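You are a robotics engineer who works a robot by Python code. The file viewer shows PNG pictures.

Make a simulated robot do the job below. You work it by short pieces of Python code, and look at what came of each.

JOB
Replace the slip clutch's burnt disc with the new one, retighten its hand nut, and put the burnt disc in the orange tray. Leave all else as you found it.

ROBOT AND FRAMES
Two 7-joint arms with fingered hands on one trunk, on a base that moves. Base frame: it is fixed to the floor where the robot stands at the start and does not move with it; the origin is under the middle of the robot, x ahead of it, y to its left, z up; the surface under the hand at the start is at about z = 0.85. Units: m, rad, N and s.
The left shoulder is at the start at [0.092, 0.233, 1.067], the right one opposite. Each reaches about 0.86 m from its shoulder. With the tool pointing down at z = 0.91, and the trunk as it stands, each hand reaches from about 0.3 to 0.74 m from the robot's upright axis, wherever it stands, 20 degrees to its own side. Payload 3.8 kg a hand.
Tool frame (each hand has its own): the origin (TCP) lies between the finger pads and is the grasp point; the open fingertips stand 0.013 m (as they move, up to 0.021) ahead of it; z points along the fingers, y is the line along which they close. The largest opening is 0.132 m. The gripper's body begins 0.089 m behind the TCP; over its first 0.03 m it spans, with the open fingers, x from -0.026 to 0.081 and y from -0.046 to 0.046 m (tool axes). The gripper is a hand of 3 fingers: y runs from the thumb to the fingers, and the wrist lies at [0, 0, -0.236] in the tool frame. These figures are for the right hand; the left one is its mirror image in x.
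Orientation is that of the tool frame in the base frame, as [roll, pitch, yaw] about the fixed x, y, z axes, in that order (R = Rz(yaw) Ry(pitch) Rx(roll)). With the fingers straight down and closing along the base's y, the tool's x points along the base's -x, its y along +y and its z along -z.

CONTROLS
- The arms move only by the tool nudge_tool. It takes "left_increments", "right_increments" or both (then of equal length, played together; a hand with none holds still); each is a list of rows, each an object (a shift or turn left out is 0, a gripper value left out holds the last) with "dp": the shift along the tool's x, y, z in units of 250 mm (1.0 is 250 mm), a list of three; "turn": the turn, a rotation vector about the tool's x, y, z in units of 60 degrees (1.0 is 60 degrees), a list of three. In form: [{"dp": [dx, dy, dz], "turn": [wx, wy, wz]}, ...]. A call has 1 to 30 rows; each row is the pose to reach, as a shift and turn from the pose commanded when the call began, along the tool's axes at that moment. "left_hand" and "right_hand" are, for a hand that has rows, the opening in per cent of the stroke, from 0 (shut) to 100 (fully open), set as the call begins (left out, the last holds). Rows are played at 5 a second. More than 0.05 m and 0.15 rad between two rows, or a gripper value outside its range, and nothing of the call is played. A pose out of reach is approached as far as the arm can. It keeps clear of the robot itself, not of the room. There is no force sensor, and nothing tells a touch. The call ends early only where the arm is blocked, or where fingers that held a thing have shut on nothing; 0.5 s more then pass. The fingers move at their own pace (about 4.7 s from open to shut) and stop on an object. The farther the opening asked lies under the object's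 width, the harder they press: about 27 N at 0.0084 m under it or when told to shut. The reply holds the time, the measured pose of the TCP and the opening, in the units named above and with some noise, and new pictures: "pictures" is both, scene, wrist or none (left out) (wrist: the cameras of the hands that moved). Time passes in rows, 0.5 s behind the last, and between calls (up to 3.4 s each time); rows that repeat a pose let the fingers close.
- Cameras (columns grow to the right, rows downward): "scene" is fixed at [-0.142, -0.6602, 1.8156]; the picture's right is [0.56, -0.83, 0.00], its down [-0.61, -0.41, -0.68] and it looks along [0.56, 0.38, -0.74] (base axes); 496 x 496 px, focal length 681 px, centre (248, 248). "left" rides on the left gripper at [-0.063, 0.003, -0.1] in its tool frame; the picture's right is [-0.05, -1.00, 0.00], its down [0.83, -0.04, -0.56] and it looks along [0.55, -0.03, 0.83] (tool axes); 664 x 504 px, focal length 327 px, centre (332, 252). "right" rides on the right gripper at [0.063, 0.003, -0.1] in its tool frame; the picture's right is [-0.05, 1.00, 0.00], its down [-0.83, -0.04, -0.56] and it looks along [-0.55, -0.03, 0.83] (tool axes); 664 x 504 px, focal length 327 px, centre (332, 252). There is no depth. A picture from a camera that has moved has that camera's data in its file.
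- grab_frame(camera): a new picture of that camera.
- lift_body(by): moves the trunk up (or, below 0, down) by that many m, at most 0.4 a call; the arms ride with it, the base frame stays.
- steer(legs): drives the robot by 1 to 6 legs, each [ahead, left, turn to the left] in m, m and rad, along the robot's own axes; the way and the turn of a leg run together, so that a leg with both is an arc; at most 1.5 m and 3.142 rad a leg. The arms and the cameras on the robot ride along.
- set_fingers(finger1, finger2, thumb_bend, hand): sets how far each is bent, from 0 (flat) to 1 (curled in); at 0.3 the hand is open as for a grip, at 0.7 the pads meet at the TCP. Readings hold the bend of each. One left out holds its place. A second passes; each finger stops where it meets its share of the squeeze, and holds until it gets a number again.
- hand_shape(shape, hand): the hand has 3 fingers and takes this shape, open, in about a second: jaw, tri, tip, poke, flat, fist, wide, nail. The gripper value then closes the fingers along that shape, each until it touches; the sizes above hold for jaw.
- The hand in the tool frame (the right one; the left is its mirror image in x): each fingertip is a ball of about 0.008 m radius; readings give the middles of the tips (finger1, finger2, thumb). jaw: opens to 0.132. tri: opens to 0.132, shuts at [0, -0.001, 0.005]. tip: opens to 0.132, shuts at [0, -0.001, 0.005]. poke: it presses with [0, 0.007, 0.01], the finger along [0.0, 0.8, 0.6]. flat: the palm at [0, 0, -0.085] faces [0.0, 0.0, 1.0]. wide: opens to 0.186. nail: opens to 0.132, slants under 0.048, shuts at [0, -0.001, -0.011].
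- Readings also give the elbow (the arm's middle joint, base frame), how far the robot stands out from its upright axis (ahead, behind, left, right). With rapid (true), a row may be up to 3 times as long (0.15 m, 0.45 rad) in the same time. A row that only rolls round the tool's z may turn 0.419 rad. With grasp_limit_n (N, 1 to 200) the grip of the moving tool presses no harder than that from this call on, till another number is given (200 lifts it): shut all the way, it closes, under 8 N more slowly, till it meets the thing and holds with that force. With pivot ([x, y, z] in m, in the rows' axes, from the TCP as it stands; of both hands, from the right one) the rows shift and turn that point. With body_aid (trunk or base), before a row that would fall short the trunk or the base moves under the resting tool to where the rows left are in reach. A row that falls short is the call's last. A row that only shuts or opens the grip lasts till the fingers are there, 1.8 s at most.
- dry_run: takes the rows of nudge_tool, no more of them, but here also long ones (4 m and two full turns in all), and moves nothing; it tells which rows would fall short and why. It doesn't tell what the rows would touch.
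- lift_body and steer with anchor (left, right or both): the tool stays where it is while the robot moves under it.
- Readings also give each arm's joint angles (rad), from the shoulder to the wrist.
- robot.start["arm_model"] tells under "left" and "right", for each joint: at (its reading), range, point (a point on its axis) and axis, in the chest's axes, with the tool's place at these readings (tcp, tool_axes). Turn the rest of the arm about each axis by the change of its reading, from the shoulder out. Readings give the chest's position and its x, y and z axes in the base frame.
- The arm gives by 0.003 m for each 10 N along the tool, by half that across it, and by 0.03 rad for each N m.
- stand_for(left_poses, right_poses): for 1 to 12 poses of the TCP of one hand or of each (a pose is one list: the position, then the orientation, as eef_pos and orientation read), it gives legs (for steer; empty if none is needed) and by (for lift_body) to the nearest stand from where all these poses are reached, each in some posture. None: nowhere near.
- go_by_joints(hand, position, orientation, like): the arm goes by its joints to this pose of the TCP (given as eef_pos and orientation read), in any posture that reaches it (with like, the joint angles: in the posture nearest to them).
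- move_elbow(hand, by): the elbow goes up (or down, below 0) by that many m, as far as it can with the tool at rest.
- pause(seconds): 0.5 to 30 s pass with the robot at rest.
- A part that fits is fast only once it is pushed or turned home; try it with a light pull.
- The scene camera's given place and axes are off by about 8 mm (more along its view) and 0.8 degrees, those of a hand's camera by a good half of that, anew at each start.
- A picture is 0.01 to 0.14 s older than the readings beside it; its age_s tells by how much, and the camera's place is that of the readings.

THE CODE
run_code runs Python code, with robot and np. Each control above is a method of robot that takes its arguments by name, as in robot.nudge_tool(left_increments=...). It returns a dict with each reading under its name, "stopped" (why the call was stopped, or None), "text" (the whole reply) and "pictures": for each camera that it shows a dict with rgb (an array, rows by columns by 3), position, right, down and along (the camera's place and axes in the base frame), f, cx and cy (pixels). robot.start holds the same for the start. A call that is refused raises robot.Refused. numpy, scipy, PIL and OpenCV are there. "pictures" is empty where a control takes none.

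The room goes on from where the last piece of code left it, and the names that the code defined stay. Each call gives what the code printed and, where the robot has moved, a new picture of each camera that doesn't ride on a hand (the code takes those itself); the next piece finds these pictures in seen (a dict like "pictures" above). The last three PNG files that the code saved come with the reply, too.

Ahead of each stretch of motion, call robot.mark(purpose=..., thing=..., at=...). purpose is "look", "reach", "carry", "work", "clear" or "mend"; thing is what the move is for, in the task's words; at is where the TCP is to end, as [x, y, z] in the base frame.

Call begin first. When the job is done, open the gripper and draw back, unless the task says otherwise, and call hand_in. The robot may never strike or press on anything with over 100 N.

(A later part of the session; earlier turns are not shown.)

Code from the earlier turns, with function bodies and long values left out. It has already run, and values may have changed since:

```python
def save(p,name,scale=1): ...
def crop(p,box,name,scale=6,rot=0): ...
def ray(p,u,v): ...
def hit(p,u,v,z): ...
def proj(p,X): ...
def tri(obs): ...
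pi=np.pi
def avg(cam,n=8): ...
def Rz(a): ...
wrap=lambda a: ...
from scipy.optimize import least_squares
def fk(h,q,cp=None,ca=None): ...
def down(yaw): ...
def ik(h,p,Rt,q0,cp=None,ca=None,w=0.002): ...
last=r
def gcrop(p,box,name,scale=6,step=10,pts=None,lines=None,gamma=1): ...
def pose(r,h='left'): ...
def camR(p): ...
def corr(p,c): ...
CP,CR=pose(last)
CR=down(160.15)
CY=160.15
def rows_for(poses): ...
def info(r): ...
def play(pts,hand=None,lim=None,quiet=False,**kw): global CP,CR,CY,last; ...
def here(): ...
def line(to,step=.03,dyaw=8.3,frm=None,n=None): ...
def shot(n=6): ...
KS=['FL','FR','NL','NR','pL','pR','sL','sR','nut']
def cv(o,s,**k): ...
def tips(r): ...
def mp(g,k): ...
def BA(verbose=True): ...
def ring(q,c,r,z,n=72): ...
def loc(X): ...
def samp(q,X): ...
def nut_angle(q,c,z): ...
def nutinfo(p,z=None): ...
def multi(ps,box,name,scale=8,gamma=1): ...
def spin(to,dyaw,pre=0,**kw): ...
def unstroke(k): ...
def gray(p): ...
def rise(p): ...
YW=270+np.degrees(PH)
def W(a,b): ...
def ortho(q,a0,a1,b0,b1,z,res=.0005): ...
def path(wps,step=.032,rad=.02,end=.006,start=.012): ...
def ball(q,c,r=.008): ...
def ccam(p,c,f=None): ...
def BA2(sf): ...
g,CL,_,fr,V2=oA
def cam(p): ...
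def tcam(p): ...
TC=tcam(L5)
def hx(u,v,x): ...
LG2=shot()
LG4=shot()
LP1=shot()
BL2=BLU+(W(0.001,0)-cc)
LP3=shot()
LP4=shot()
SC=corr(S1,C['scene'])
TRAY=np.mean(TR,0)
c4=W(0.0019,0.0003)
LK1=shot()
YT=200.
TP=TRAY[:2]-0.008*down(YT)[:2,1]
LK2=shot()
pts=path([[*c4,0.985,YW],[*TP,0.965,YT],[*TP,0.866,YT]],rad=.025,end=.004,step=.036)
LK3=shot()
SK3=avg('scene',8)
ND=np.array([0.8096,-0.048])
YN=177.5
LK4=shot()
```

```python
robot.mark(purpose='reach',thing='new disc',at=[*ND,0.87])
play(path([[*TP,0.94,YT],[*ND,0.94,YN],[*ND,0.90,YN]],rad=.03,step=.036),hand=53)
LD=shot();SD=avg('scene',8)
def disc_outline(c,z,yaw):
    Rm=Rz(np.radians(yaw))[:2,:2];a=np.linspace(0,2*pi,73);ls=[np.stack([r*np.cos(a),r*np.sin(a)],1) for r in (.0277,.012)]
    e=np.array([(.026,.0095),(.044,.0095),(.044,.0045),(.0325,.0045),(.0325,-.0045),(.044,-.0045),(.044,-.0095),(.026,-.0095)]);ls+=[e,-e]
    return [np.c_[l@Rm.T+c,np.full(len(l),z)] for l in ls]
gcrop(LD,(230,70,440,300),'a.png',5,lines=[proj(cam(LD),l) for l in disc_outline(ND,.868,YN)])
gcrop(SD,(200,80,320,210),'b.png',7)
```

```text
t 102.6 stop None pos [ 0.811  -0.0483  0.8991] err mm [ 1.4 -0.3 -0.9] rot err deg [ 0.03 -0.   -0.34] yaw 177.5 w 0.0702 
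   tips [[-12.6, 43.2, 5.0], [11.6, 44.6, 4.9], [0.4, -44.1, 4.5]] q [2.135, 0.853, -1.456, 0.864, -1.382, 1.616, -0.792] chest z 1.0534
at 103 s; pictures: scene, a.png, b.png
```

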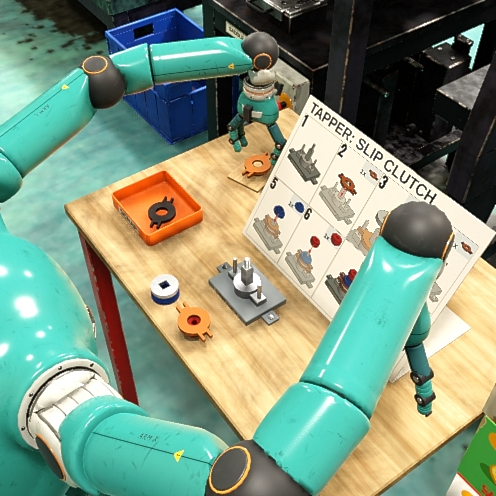

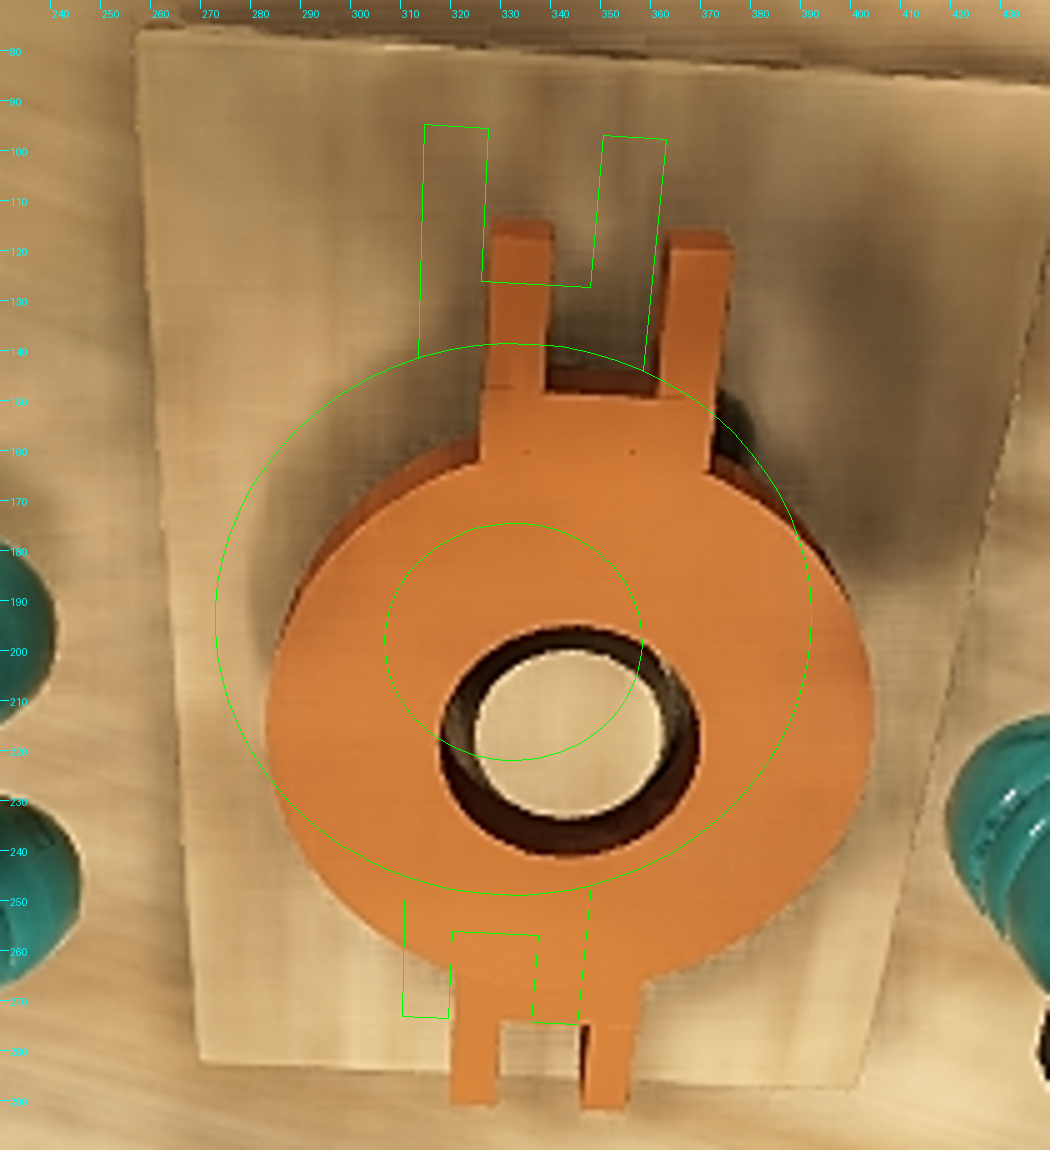

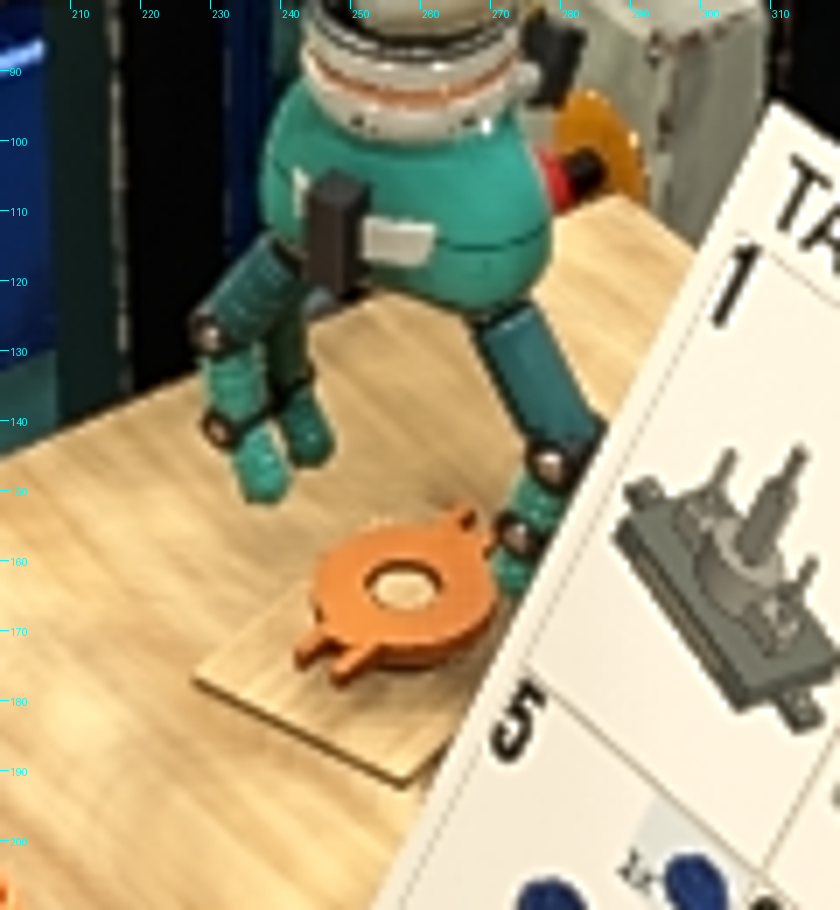

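```python
def toolpt(u,v,z): o,d=ray(TC,u,v);return o+d*(z-o[2])/d[2]
EG=np.array([toolpt(240+x/4,80+y/4,.0012) for x,y in [(273,126),(512,141),(260,937),(424,943)]]);print(EG*1e3,EG.mean(0)*1e3)
Lx=np.linalg.norm(EG[:2].mean(0)-EG[2:].mean(0))/2;Ly=(np.linalg.norm(EG[0]-EG[1])+np.linalg.norm(EG[2]-EG[3]))/4
def wid(q,c,r,z): u=ring(q,c,r,z,720)[:,0];return np.array([u.min(),u.max()])
Rd=least_squares(lambda r:np.diff(wid(TC,EG.mean(0),r[0],.0008))-145.7,[.0275],x_scale=.001).x[0];print(Lx,Ly,Rd)
def fit_disc(uv,lr):
    def f(x):
        e=np.array([(-Lx,Ly,0),(-Lx,-Ly,0),(Lx,Ly,0),(Lx,-Ly,0)])@Rz(x[3]).T+x[:3]
        return np.r_[(proj(TC,e)-uv).ravel(),2*(wid(TC,x,Rd,x[2])-lr)]
    s=least_squares(f,[0,0,.02,0],x_scale=.001);print('tool frame mm',s.x[:3]*1e3,'deg',np.degrees(s.x[3]),'res',np.round(s.fun,1));return s.x
x=fit_disc(np.array([(492,236),(733,251),(451,1103),(626,1111)])/5+(230,70),np.array([265,876])/5+230)
Dp=CP+CR@x[:3];YD=CY-np.degrees(x[3]);print(Dp,YD)
assert .864<Dp[2]<.878
robot.mark(purpose='reach',thing='new disc',at=[Dp[0],Dp[1],Dp[2]+.001])
play([[*Dp[:2],.892,YD],[*Dp[:2],.881,YD],[*Dp[:2],Dp[2]+.001,YD]])
LD1=shot()
multi([LG4,LD1],(240,80,430,330),'a.png',4,.8)
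```

```text
[[-43.6209  10.329    1.2   ]
 [-43.5756  -8.5028   1.2   ]
 [ 44.2017  10.3914   1.2   ]
 [ 44.1277  -8.6274   1.2   ]] [0.2832 0.8976 1.2   ]
0.04388148139776445 0.009462682879891679 0.0280473604672315
tool frame mm [ 6.5285 -5.5763 25.4992] deg -0.05380395564356199 res [-0.2  0.1  0.3 -0.1 -0.1  0.1  0.1 -0.1  0.1 -0.1]
[ 0.8028 -0.0533  0.8745] 177.55380395564356
t 103.5 stop None pos [ 0.806  -0.0541  0.8751] err mm [ 3.2 -0.8 -0.4] rot err deg [ 0.03 -0.   -0.28] yaw 177.6 w 0.0702 
   tips [[-12.6, 43.2, 5.0], [11.6, 44.6, 4.9], [0.4, -44.1, 4.5]] q [2.098, 0.859, -1.459, 0.923, -1.393, 1.571, -0.747] chest z 1.0534
at 104 s; pictures: scene, a.png
```

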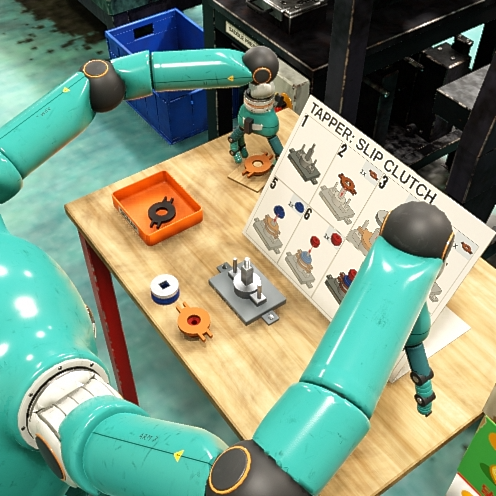

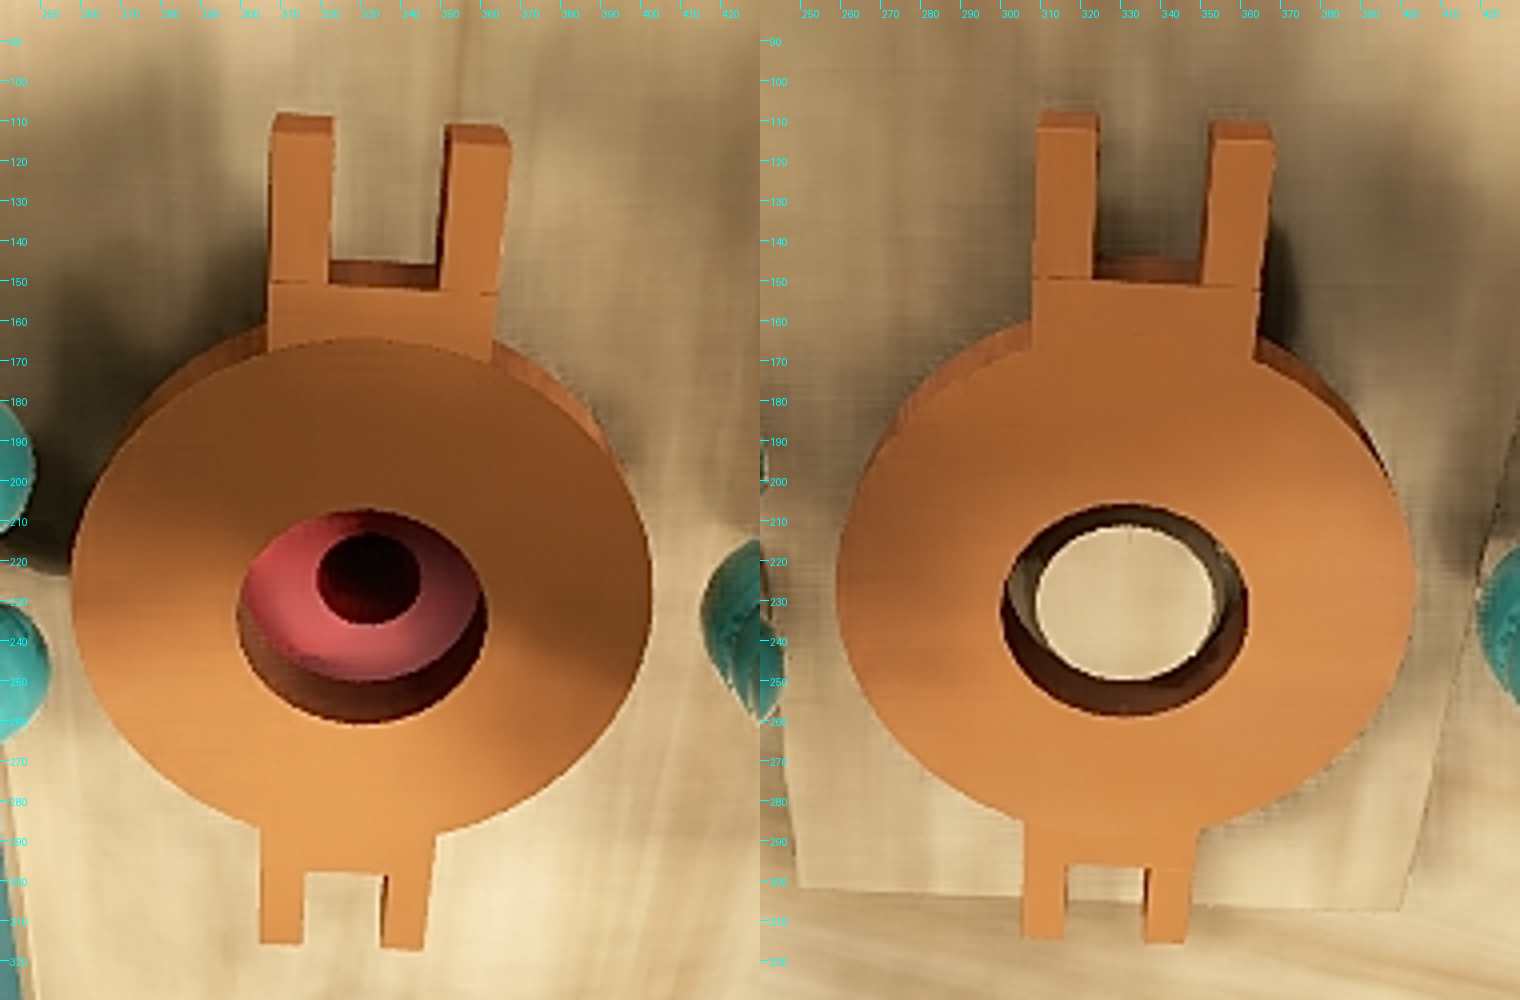

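```python
play([here()],hand=0,lim=18)
assert 0.045<last['left_width']<0.056
c5=W(0.0012,0.0003)
robot.mark(purpose='carry',thing='new disc',at=[*c5,0.893])
def path2(wps,rads,**kw):
    pts=[here()]+[np.array(w,float) for w in wps];dense=[]
    for i in range(1,len(pts)-1):
        a,b,c=pts[i-1:i+2];la=np.linalg.norm((a-b)[:3]);lc=np.linalg.norm((c-b)[:3])
        p0=b+(a-b)*min(.49,rads[i-1]/la);p2=b+(c-b)*min(.49,rads[i-1]/lc)
        dense+=[(1-t)**2*p0+2*t*(1-t)*b+t*t*p2 for t in np.linspace(0,1,8)]
    return path(dense+[pts[-1]],rad=.002,**kw)
pts=path2([[*CP[:2],0.94,CY],[*W(0.02,0.24),0.985,218],[*c5,0.992,YW],[*c5,0.962,YW]],[.03,.1,.02],step=.036,start=.006)
print(len(pts))
play(pts)
LD2=shot()
gcrop(LD2,(220,0,450,330),'a.png',4,gamma=.8,pts=[proj(cam(LD2),mp(g,k)) for k in KS+['stud']]+list(proj(TC,EG)))
```

```text
t 105.2 stop None pos [ 0.8059 -0.0542  0.8751] err mm [ 3.1 -0.9 -0.4] rot err deg [ 0.03 -0.   -0.28] yaw 177.6 w 0.0483 
   tips [[-12.0, 32.1, 5.8], [12.0, 32.0, 5.3], [-0.1, -32.4, 3.9]] q [2.096, 0.859, -1.459, 0.925, -1.393, 1.571, -0.747] chest z 1.0534
17
t 109.1 stop None pos [ 0.5126 -0.2248  0.9603] err mm [ 0.  -1.8 -1.7] rot err deg [-0.14 -0.05 -0.07] yaw 249.7 w 0.0479 
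   tips [[-12.0, 32.1, 5.8], [12.0, 32.0, 5.3], [-0.1, -32.4, 3.9]] q [2.461, 0.648, -1.501, 1.574, -1.14, 1.504, 1.419] chest z 1.0552
at 109 s; pictures: scene, a.png
```

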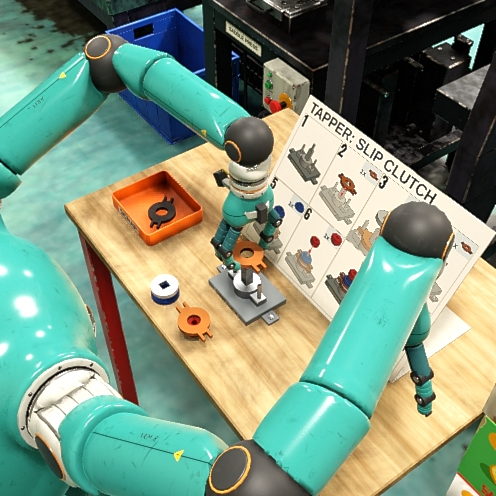

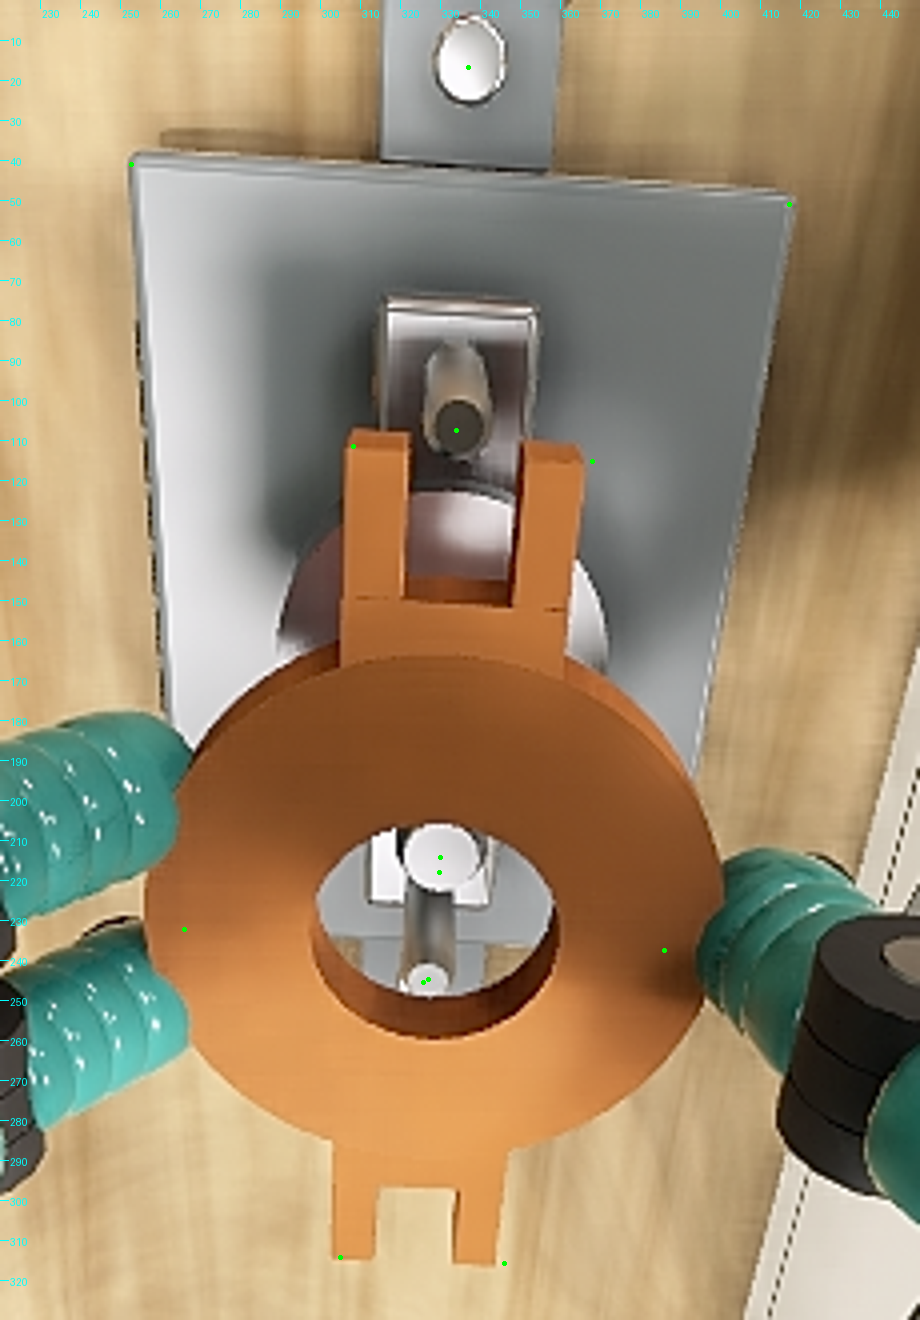

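```python
c5=W(0.0019,0.0005)
play(path([[*c5,0.927,YW]],step=.012,end=.004))
LD3=shot()
multi([LG2,LD3],(240,80,430,330),'a.png',4,.8)
```

```text
t 110.3 stop None pos [ 0.5143 -0.2237  0.9272] err mm [ 1.  -0.6  0.2] rot err deg [-0.18 -0.15 -0.07] yaw 249.7 w 0.0479 
   tips [[-12.0, 32.1, 5.8], [12.0, 32.0, 5.3], [-0.1, -32.4, 3.9]] q [2.412, 0.639, -1.529, 1.609, -1.189, 1.45, 1.438] chest z 1.0552
at 110 s; pictures: scene, a.png
```

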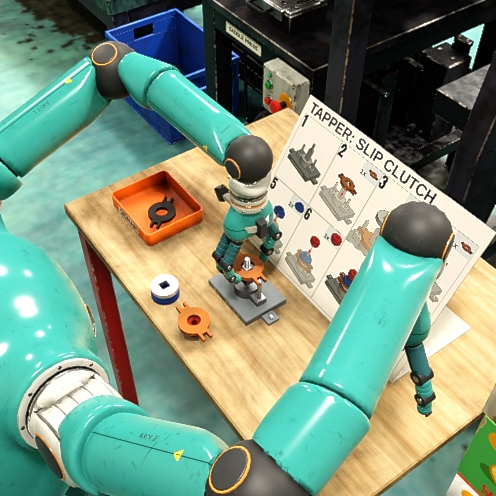

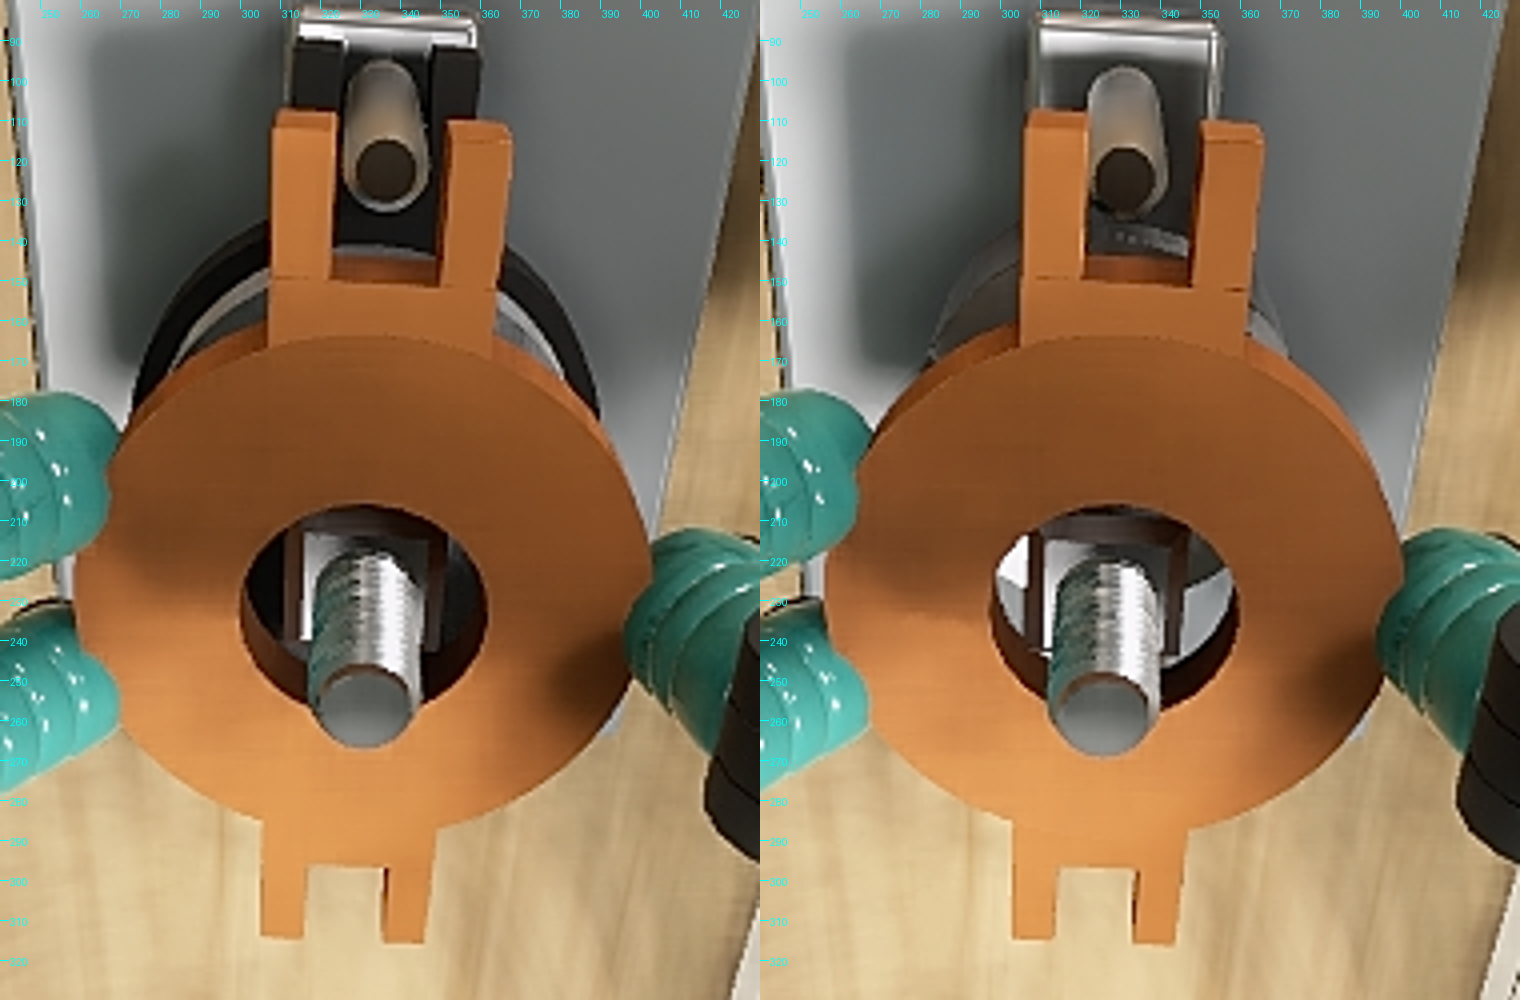

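```python
c5=W(0.0010,0.0002)
play([[*c5,z,YW] for z in (.924,.920,.915,.908,.901,.896,.8932,.892)])
LD4=shot();SD4=avg('scene',8)
multi([LK1,LD4],(240,80,430,330),'a.png',4,.8)
gcrop(SD4,(205,235,285,315),'b.png',11,gamma=.7)
```

```text
t 112.0 stop None pos [ 0.5131 -0.2234  0.8919] err mm [ 0.7 -0.4 -0.1] rot err deg [-0.14 -0.05 -0.07] yaw 249.7 w 0.0476 
   tips [[-12.0, 32.1, 5.8], [12.0, 32.0, 5.3], [-0.1, -32.4, 3.9]] q [2.382, 0.628, -1.58, 1.644, -1.225, 1.377, 1.461] chest z 1.0551
at 112 s; pictures: scene, a.png, b.png
```

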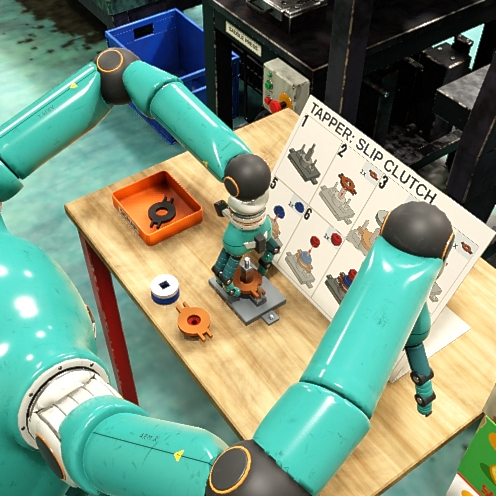

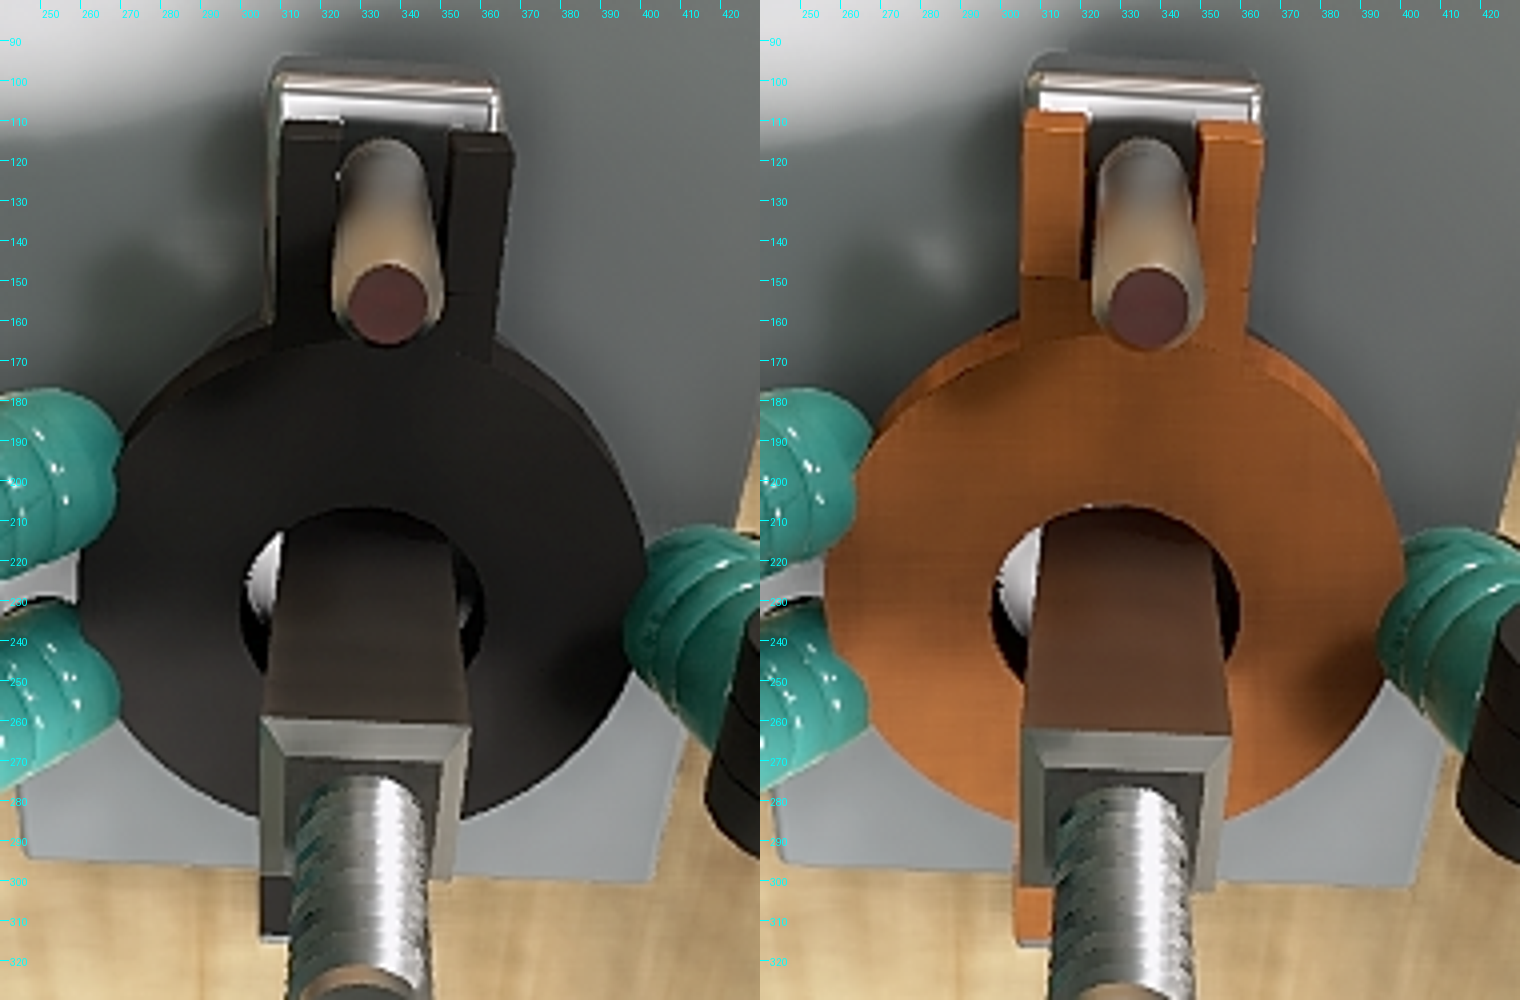

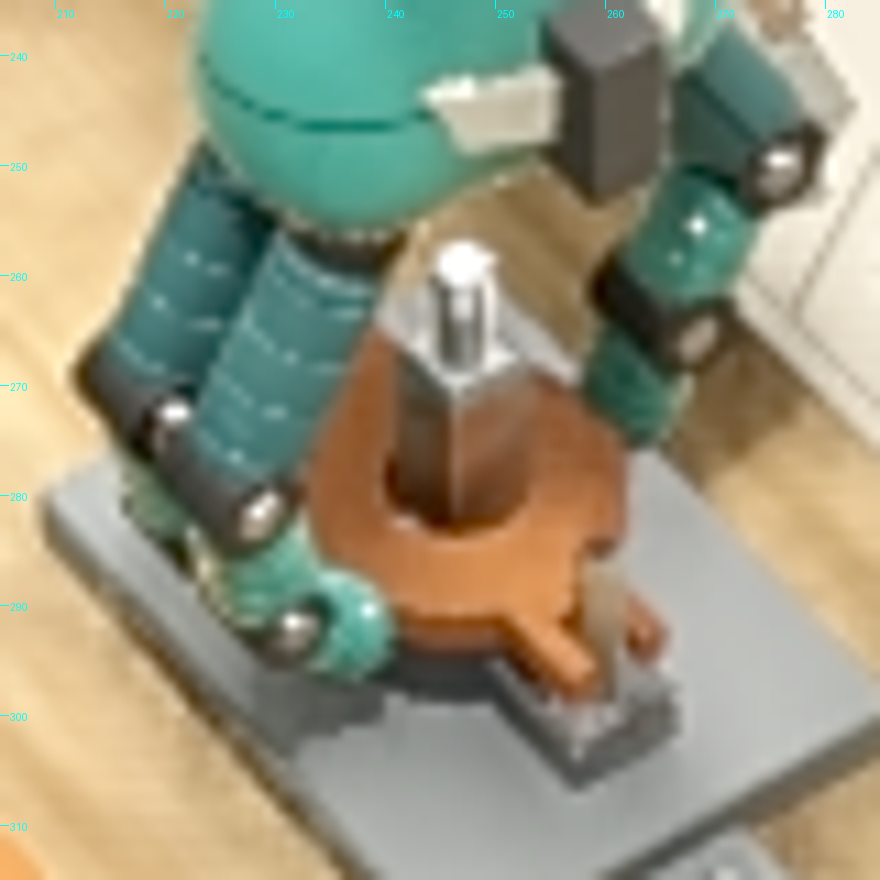

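```python
robot.mark(purpose='clear',thing='new disc',at=[*c5,0.965])
play([here()],hand=50)
LD5=shot()
robot.mark(purpose='reach',thing='steel plate',at=[*BL2,0.8784])
play(path([[*c5,0.982,YW],[*BL2,0.965,YW],[*BL2,0.8784,YW]],rad=.025,end=.004))
LP5=shot();SD5=avg('scene',8)
multi([LP4,LP5],(240,80,430,330),'a.png',4,.8)
gcrop(SD5,(205,235,285,315),'b.png',11,gamma=.7)
```

```text
t 113.2 stop None pos [ 0.5133 -0.2231  0.8914] err mm [ 0.9 -0.1 -0.6] rot err deg [-0.14 -0.05 -0.18] yaw 249.7 w 0.0656 
   tips [[-12.6, 41.4, 4.6], [12.2, 40.5, 4.6], [-0.6, -42.2, 4.5]] q [2.381, 0.627, -1.581, 1.644, -1.227, 1.377, 1.461] chest z 1.0551
t 116.0 stop None pos [ 0.4293 -0.1018  0.8785] err mm [ 0.1 -0.6  0.1] rot err deg [-0.14 -0.05 -0.18] yaw 249.7 w 0.0657 
   tips [[-12.6, 41.4, 4.6], [12.2, 40.5, 4.6], [-0.6, -42.2, 4.5]] q [2.396, 0.894, -1.566, 2.264, -1.292, 1.281, 1.81] chest z 1.0555
at 116 s; pictures: scene, a.png, b.png
```

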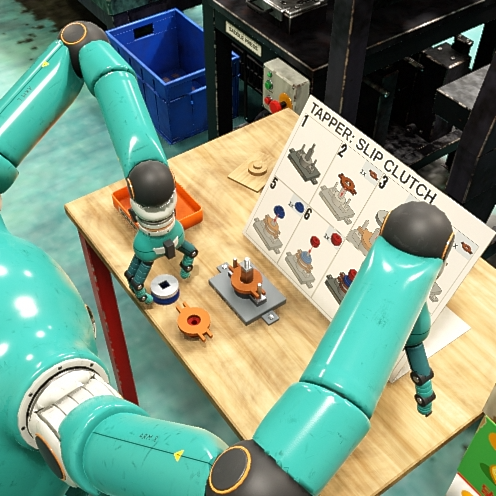

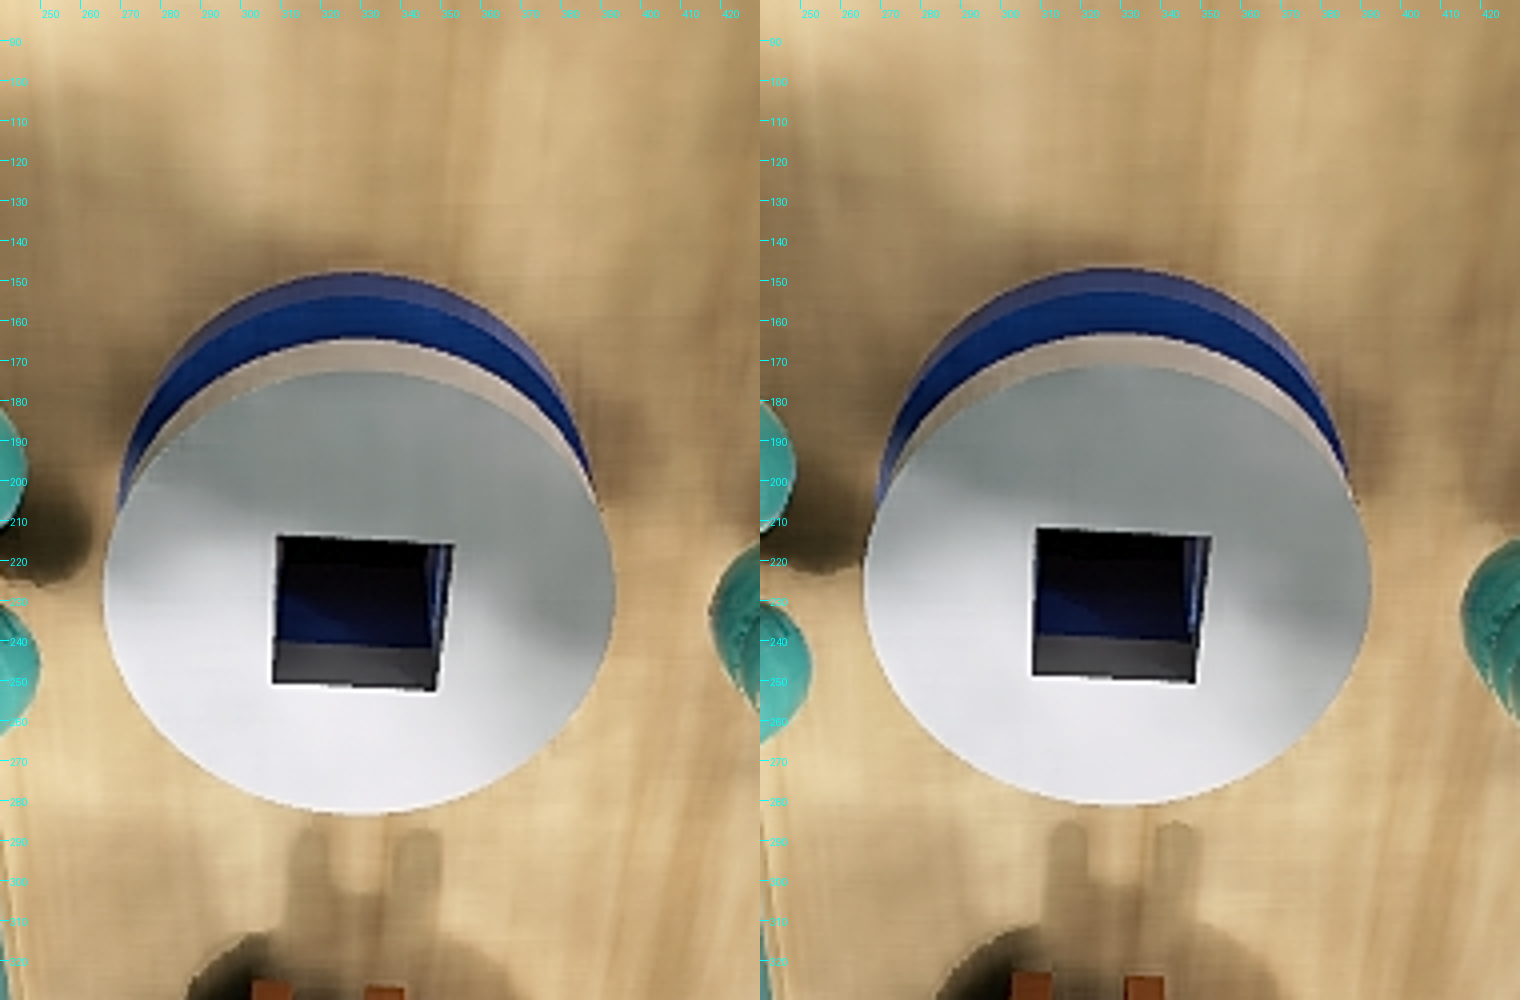

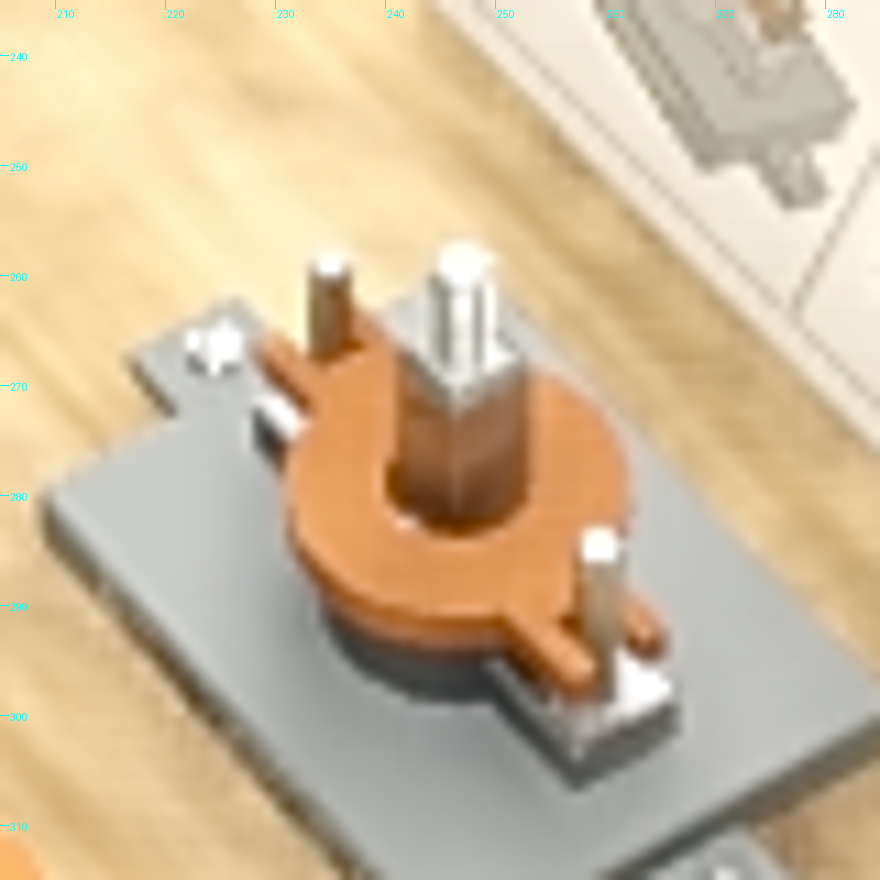

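```python
def holec(p):
    a=p['rgb'][200:265,295:368].astype(float).mean(-1);m=a<0.55*np.percentile(a,60);yy,xx=np.nonzero(m);return np.array([xx.mean()+295.5,yy.mean()+200.5]),m.sum()
play([here()],hand=0,lim=18)
LP6=shot();print(holec(LP3),holec(LP6))
assert np.linalg.norm(holec(LP3)[0]-holec(LP6)[0])<4 and .04<last['left_width']<.05
c6=W(0.0012,0.0004)
robot.mark(purpose='carry',thing='steel plate',at=[*c6,0.903])
play(path([[*BL2,0.975,YW],[*c6,0.992,YW],[*c6,0.941,YW]],rad=.025,end=.004,start=.008))
LP7=shot()
gcrop(LP7,(220,0,450,330),'a.png',4,gamma=.8,pts=[proj(cam(LP7),mp(g,k)) for k in KS+['stud']])
multi([LP6,LP7],(295,200,365,265),'b.png',10,.8)
```

```text
t 117.5 stop None pos [ 0.4296 -0.1018  0.8783] err mm [ 0.4 -0.6 -0.1] rot err deg [-0.14 -0.05 -0.07] yaw 249.7 w 0.0435 
   tips [[-11.6, 29.1, 4.6], [11.3, 29.2, 5.6], [0.3, -30.3, 3.9]] q [2.395, 0.894, -1.567, 2.264, -1.292, 1.281, 1.812] chest z 1.0555
(array([329.7117, 231.4781]), np.int64(1549)) (array([329.6925, 232.0056]), np.int64(1527))
t 120.1 stop None pos [ 0.5147 -0.2231  0.9393] err mm [ 2.1 -0.2 -1.7] rot err deg [-0.14 -0.05 -0.07] yaw 249.7 w 0.0434 
   tips [[-11.6, 29.1, 4.6], [11.3, 29.2, 5.6], [0.8, -30.4, 3.9]] q [2.436, 0.642, -1.525, 1.595, -1.164, 1.466, 1.428] chest z 1.0562
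at 120 s; pictures: scene, a.png, b.png
```

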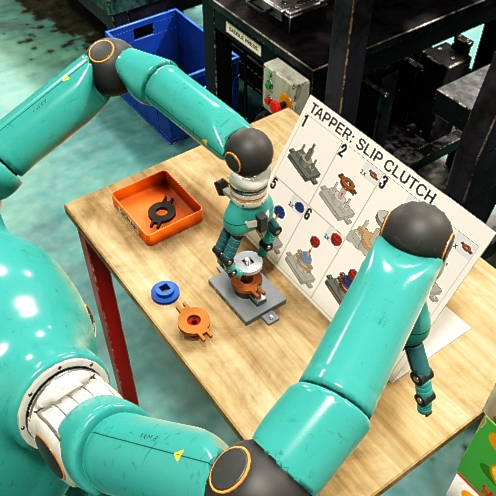

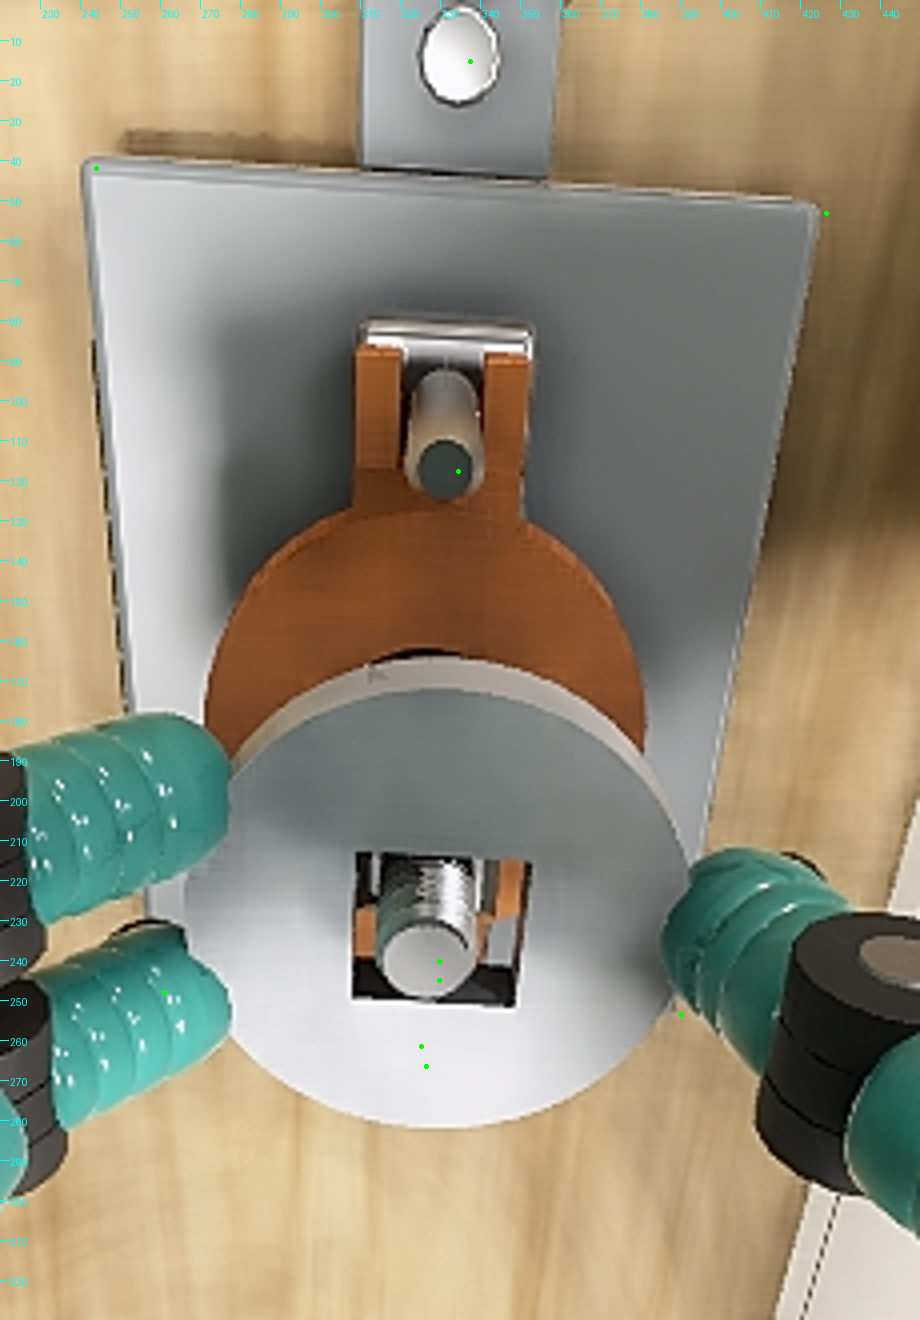

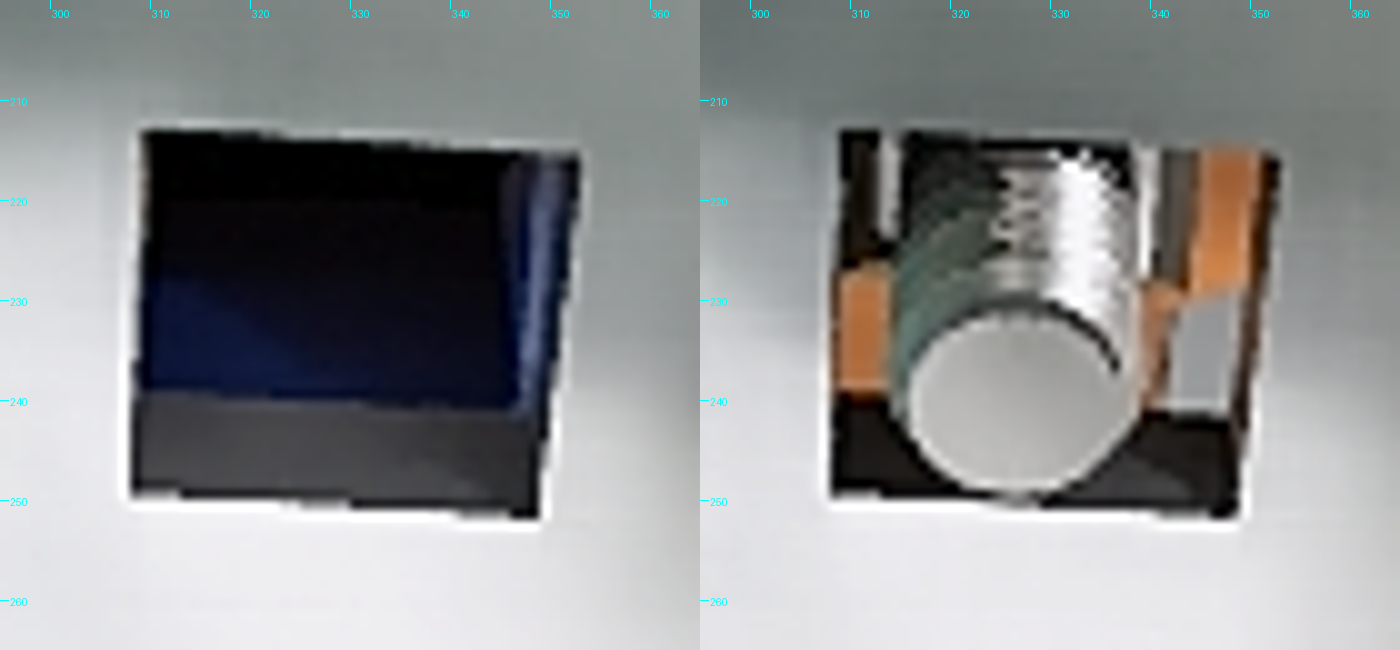

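```python
def align(corners,zt,stud):
    H=np.array([toolpt(u,v,zt) for u,v in corners]);s=toolpt(*stud,CP[2]-g['zst'])
    e=(H[1]-H[0])+(H[2]-H[3]);f=(H[3]-H[0])+(H[2]-H[1])
    ang=np.degrees([np.arctan2(e[0],-e[1]),np.arctan2(f[1],f[0])])
    d=s-H.mean(0);d[2]=0
    print('hole',H.mean(0)*1e3,'size',np.linalg.norm(e)*500,np.linalg.norm(f)*500,'ang',ang,'stud',s*1e3,'shift',d*1e3)
    return (CP+CR@d)[:2]
c7=align([(309.2,212.8),(353.2,215),(348.9,251.9),(308,249.6)],.0035,(326.3,240.1));print(loc(np.r_[c7,0]))
play([[*c7,z,YW] for z in (.940,.937,.934,.931,.928)])
LP8=shot()
multi([LP7,LP8],(270,170,390,300),'b.png',6,.8)
```

```text
hole [1.423  1.1712 3.5   ] size 16.84727788404797 16.956156893530093 ang [0.3564 0.6401] stud [ 0.3626  2.5343 -3.6834] shift [-1.0604  1.3631  0.    ]
[-0.0002  0.0015  0.    ]
t 121.4 stop None pos [ 0.5132 -0.2232  0.9284] err mm [ 1.5 -1.8  0.4] rot err deg [-0.29 -0.11 -0.07] yaw 249.7 w 0.0434 
   tips [[-11.6, 29.1, 4.6], [11.3, 29.2, 5.6], [0.4, -30.0, 4.0]] q [2.419, 0.646, -1.534, 1.623, -1.183, 1.443, 1.443] chest z 1.0562
at 121 s; pictures: scene, b.png
```

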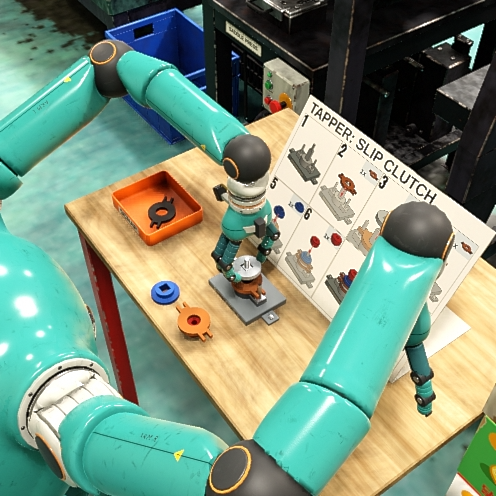

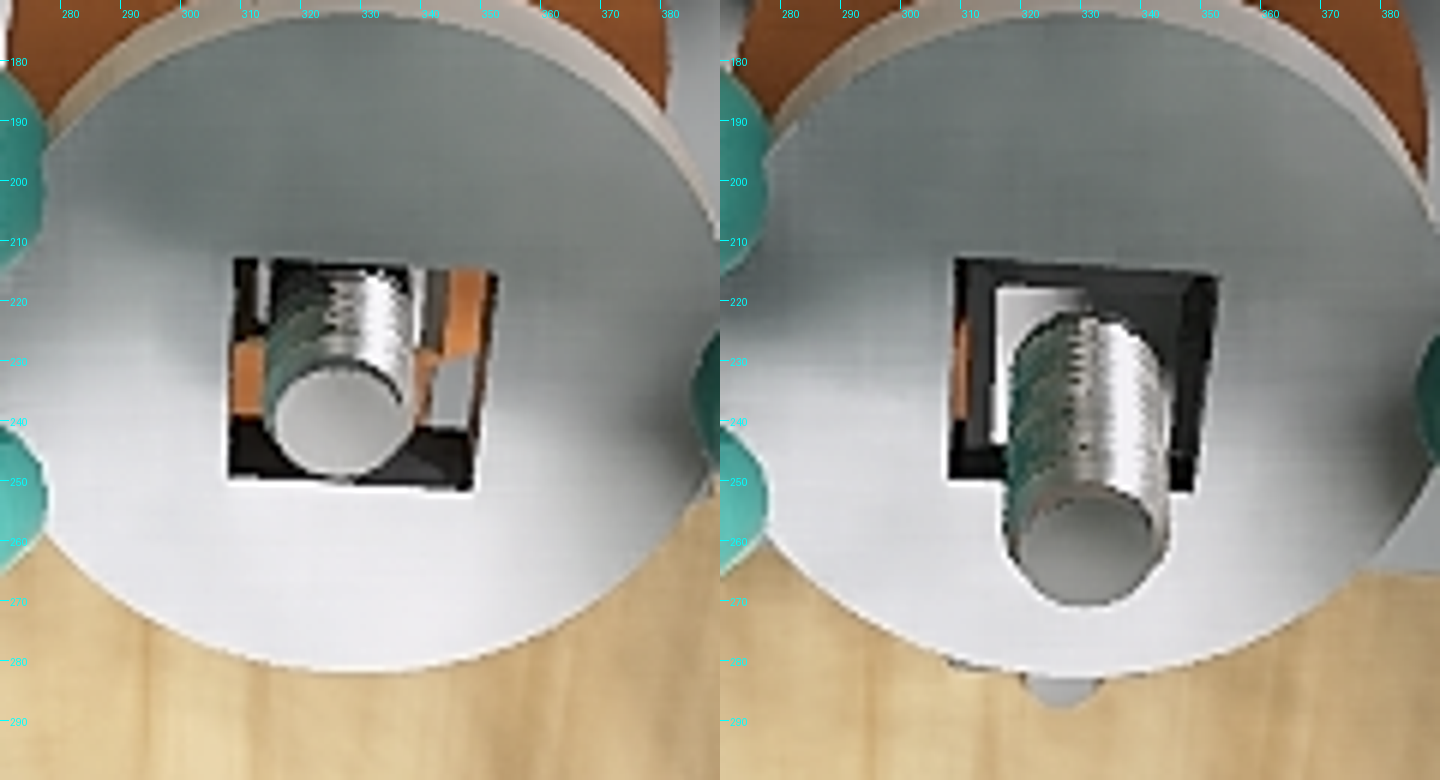

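```python
c7=W(0.0003,0.0011)
play([[*c7,z,YW] for z in (.924,.918,.912,.907,.904,.9025)])
LP9=shot();SP9=avg('scene',8)
multi([LP1,LP9],(240,80,430,330),'a.png',4,.8)
gcrop(SP9,(205,235,285,315),'b.png',11,gamma=.7)
```

```text
t 122.8 stop None pos [ 0.513  -0.2235  0.9022] err mm [ 1.  -1.6 -0.3] rot err deg [-0.18 -0.15 -0.07] yaw 249.7 w 0.0434 
   tips [[-11.6, 29.1, 4.6], [11.3, 29.2, 5.6], [0.4, -30.0, 4.0]] q [2.384, 0.637, -1.557, 1.644, -1.222, 1.403, 1.459] chest z 1.0563
at 123 s; pictures: scene, a.png, b.png
```

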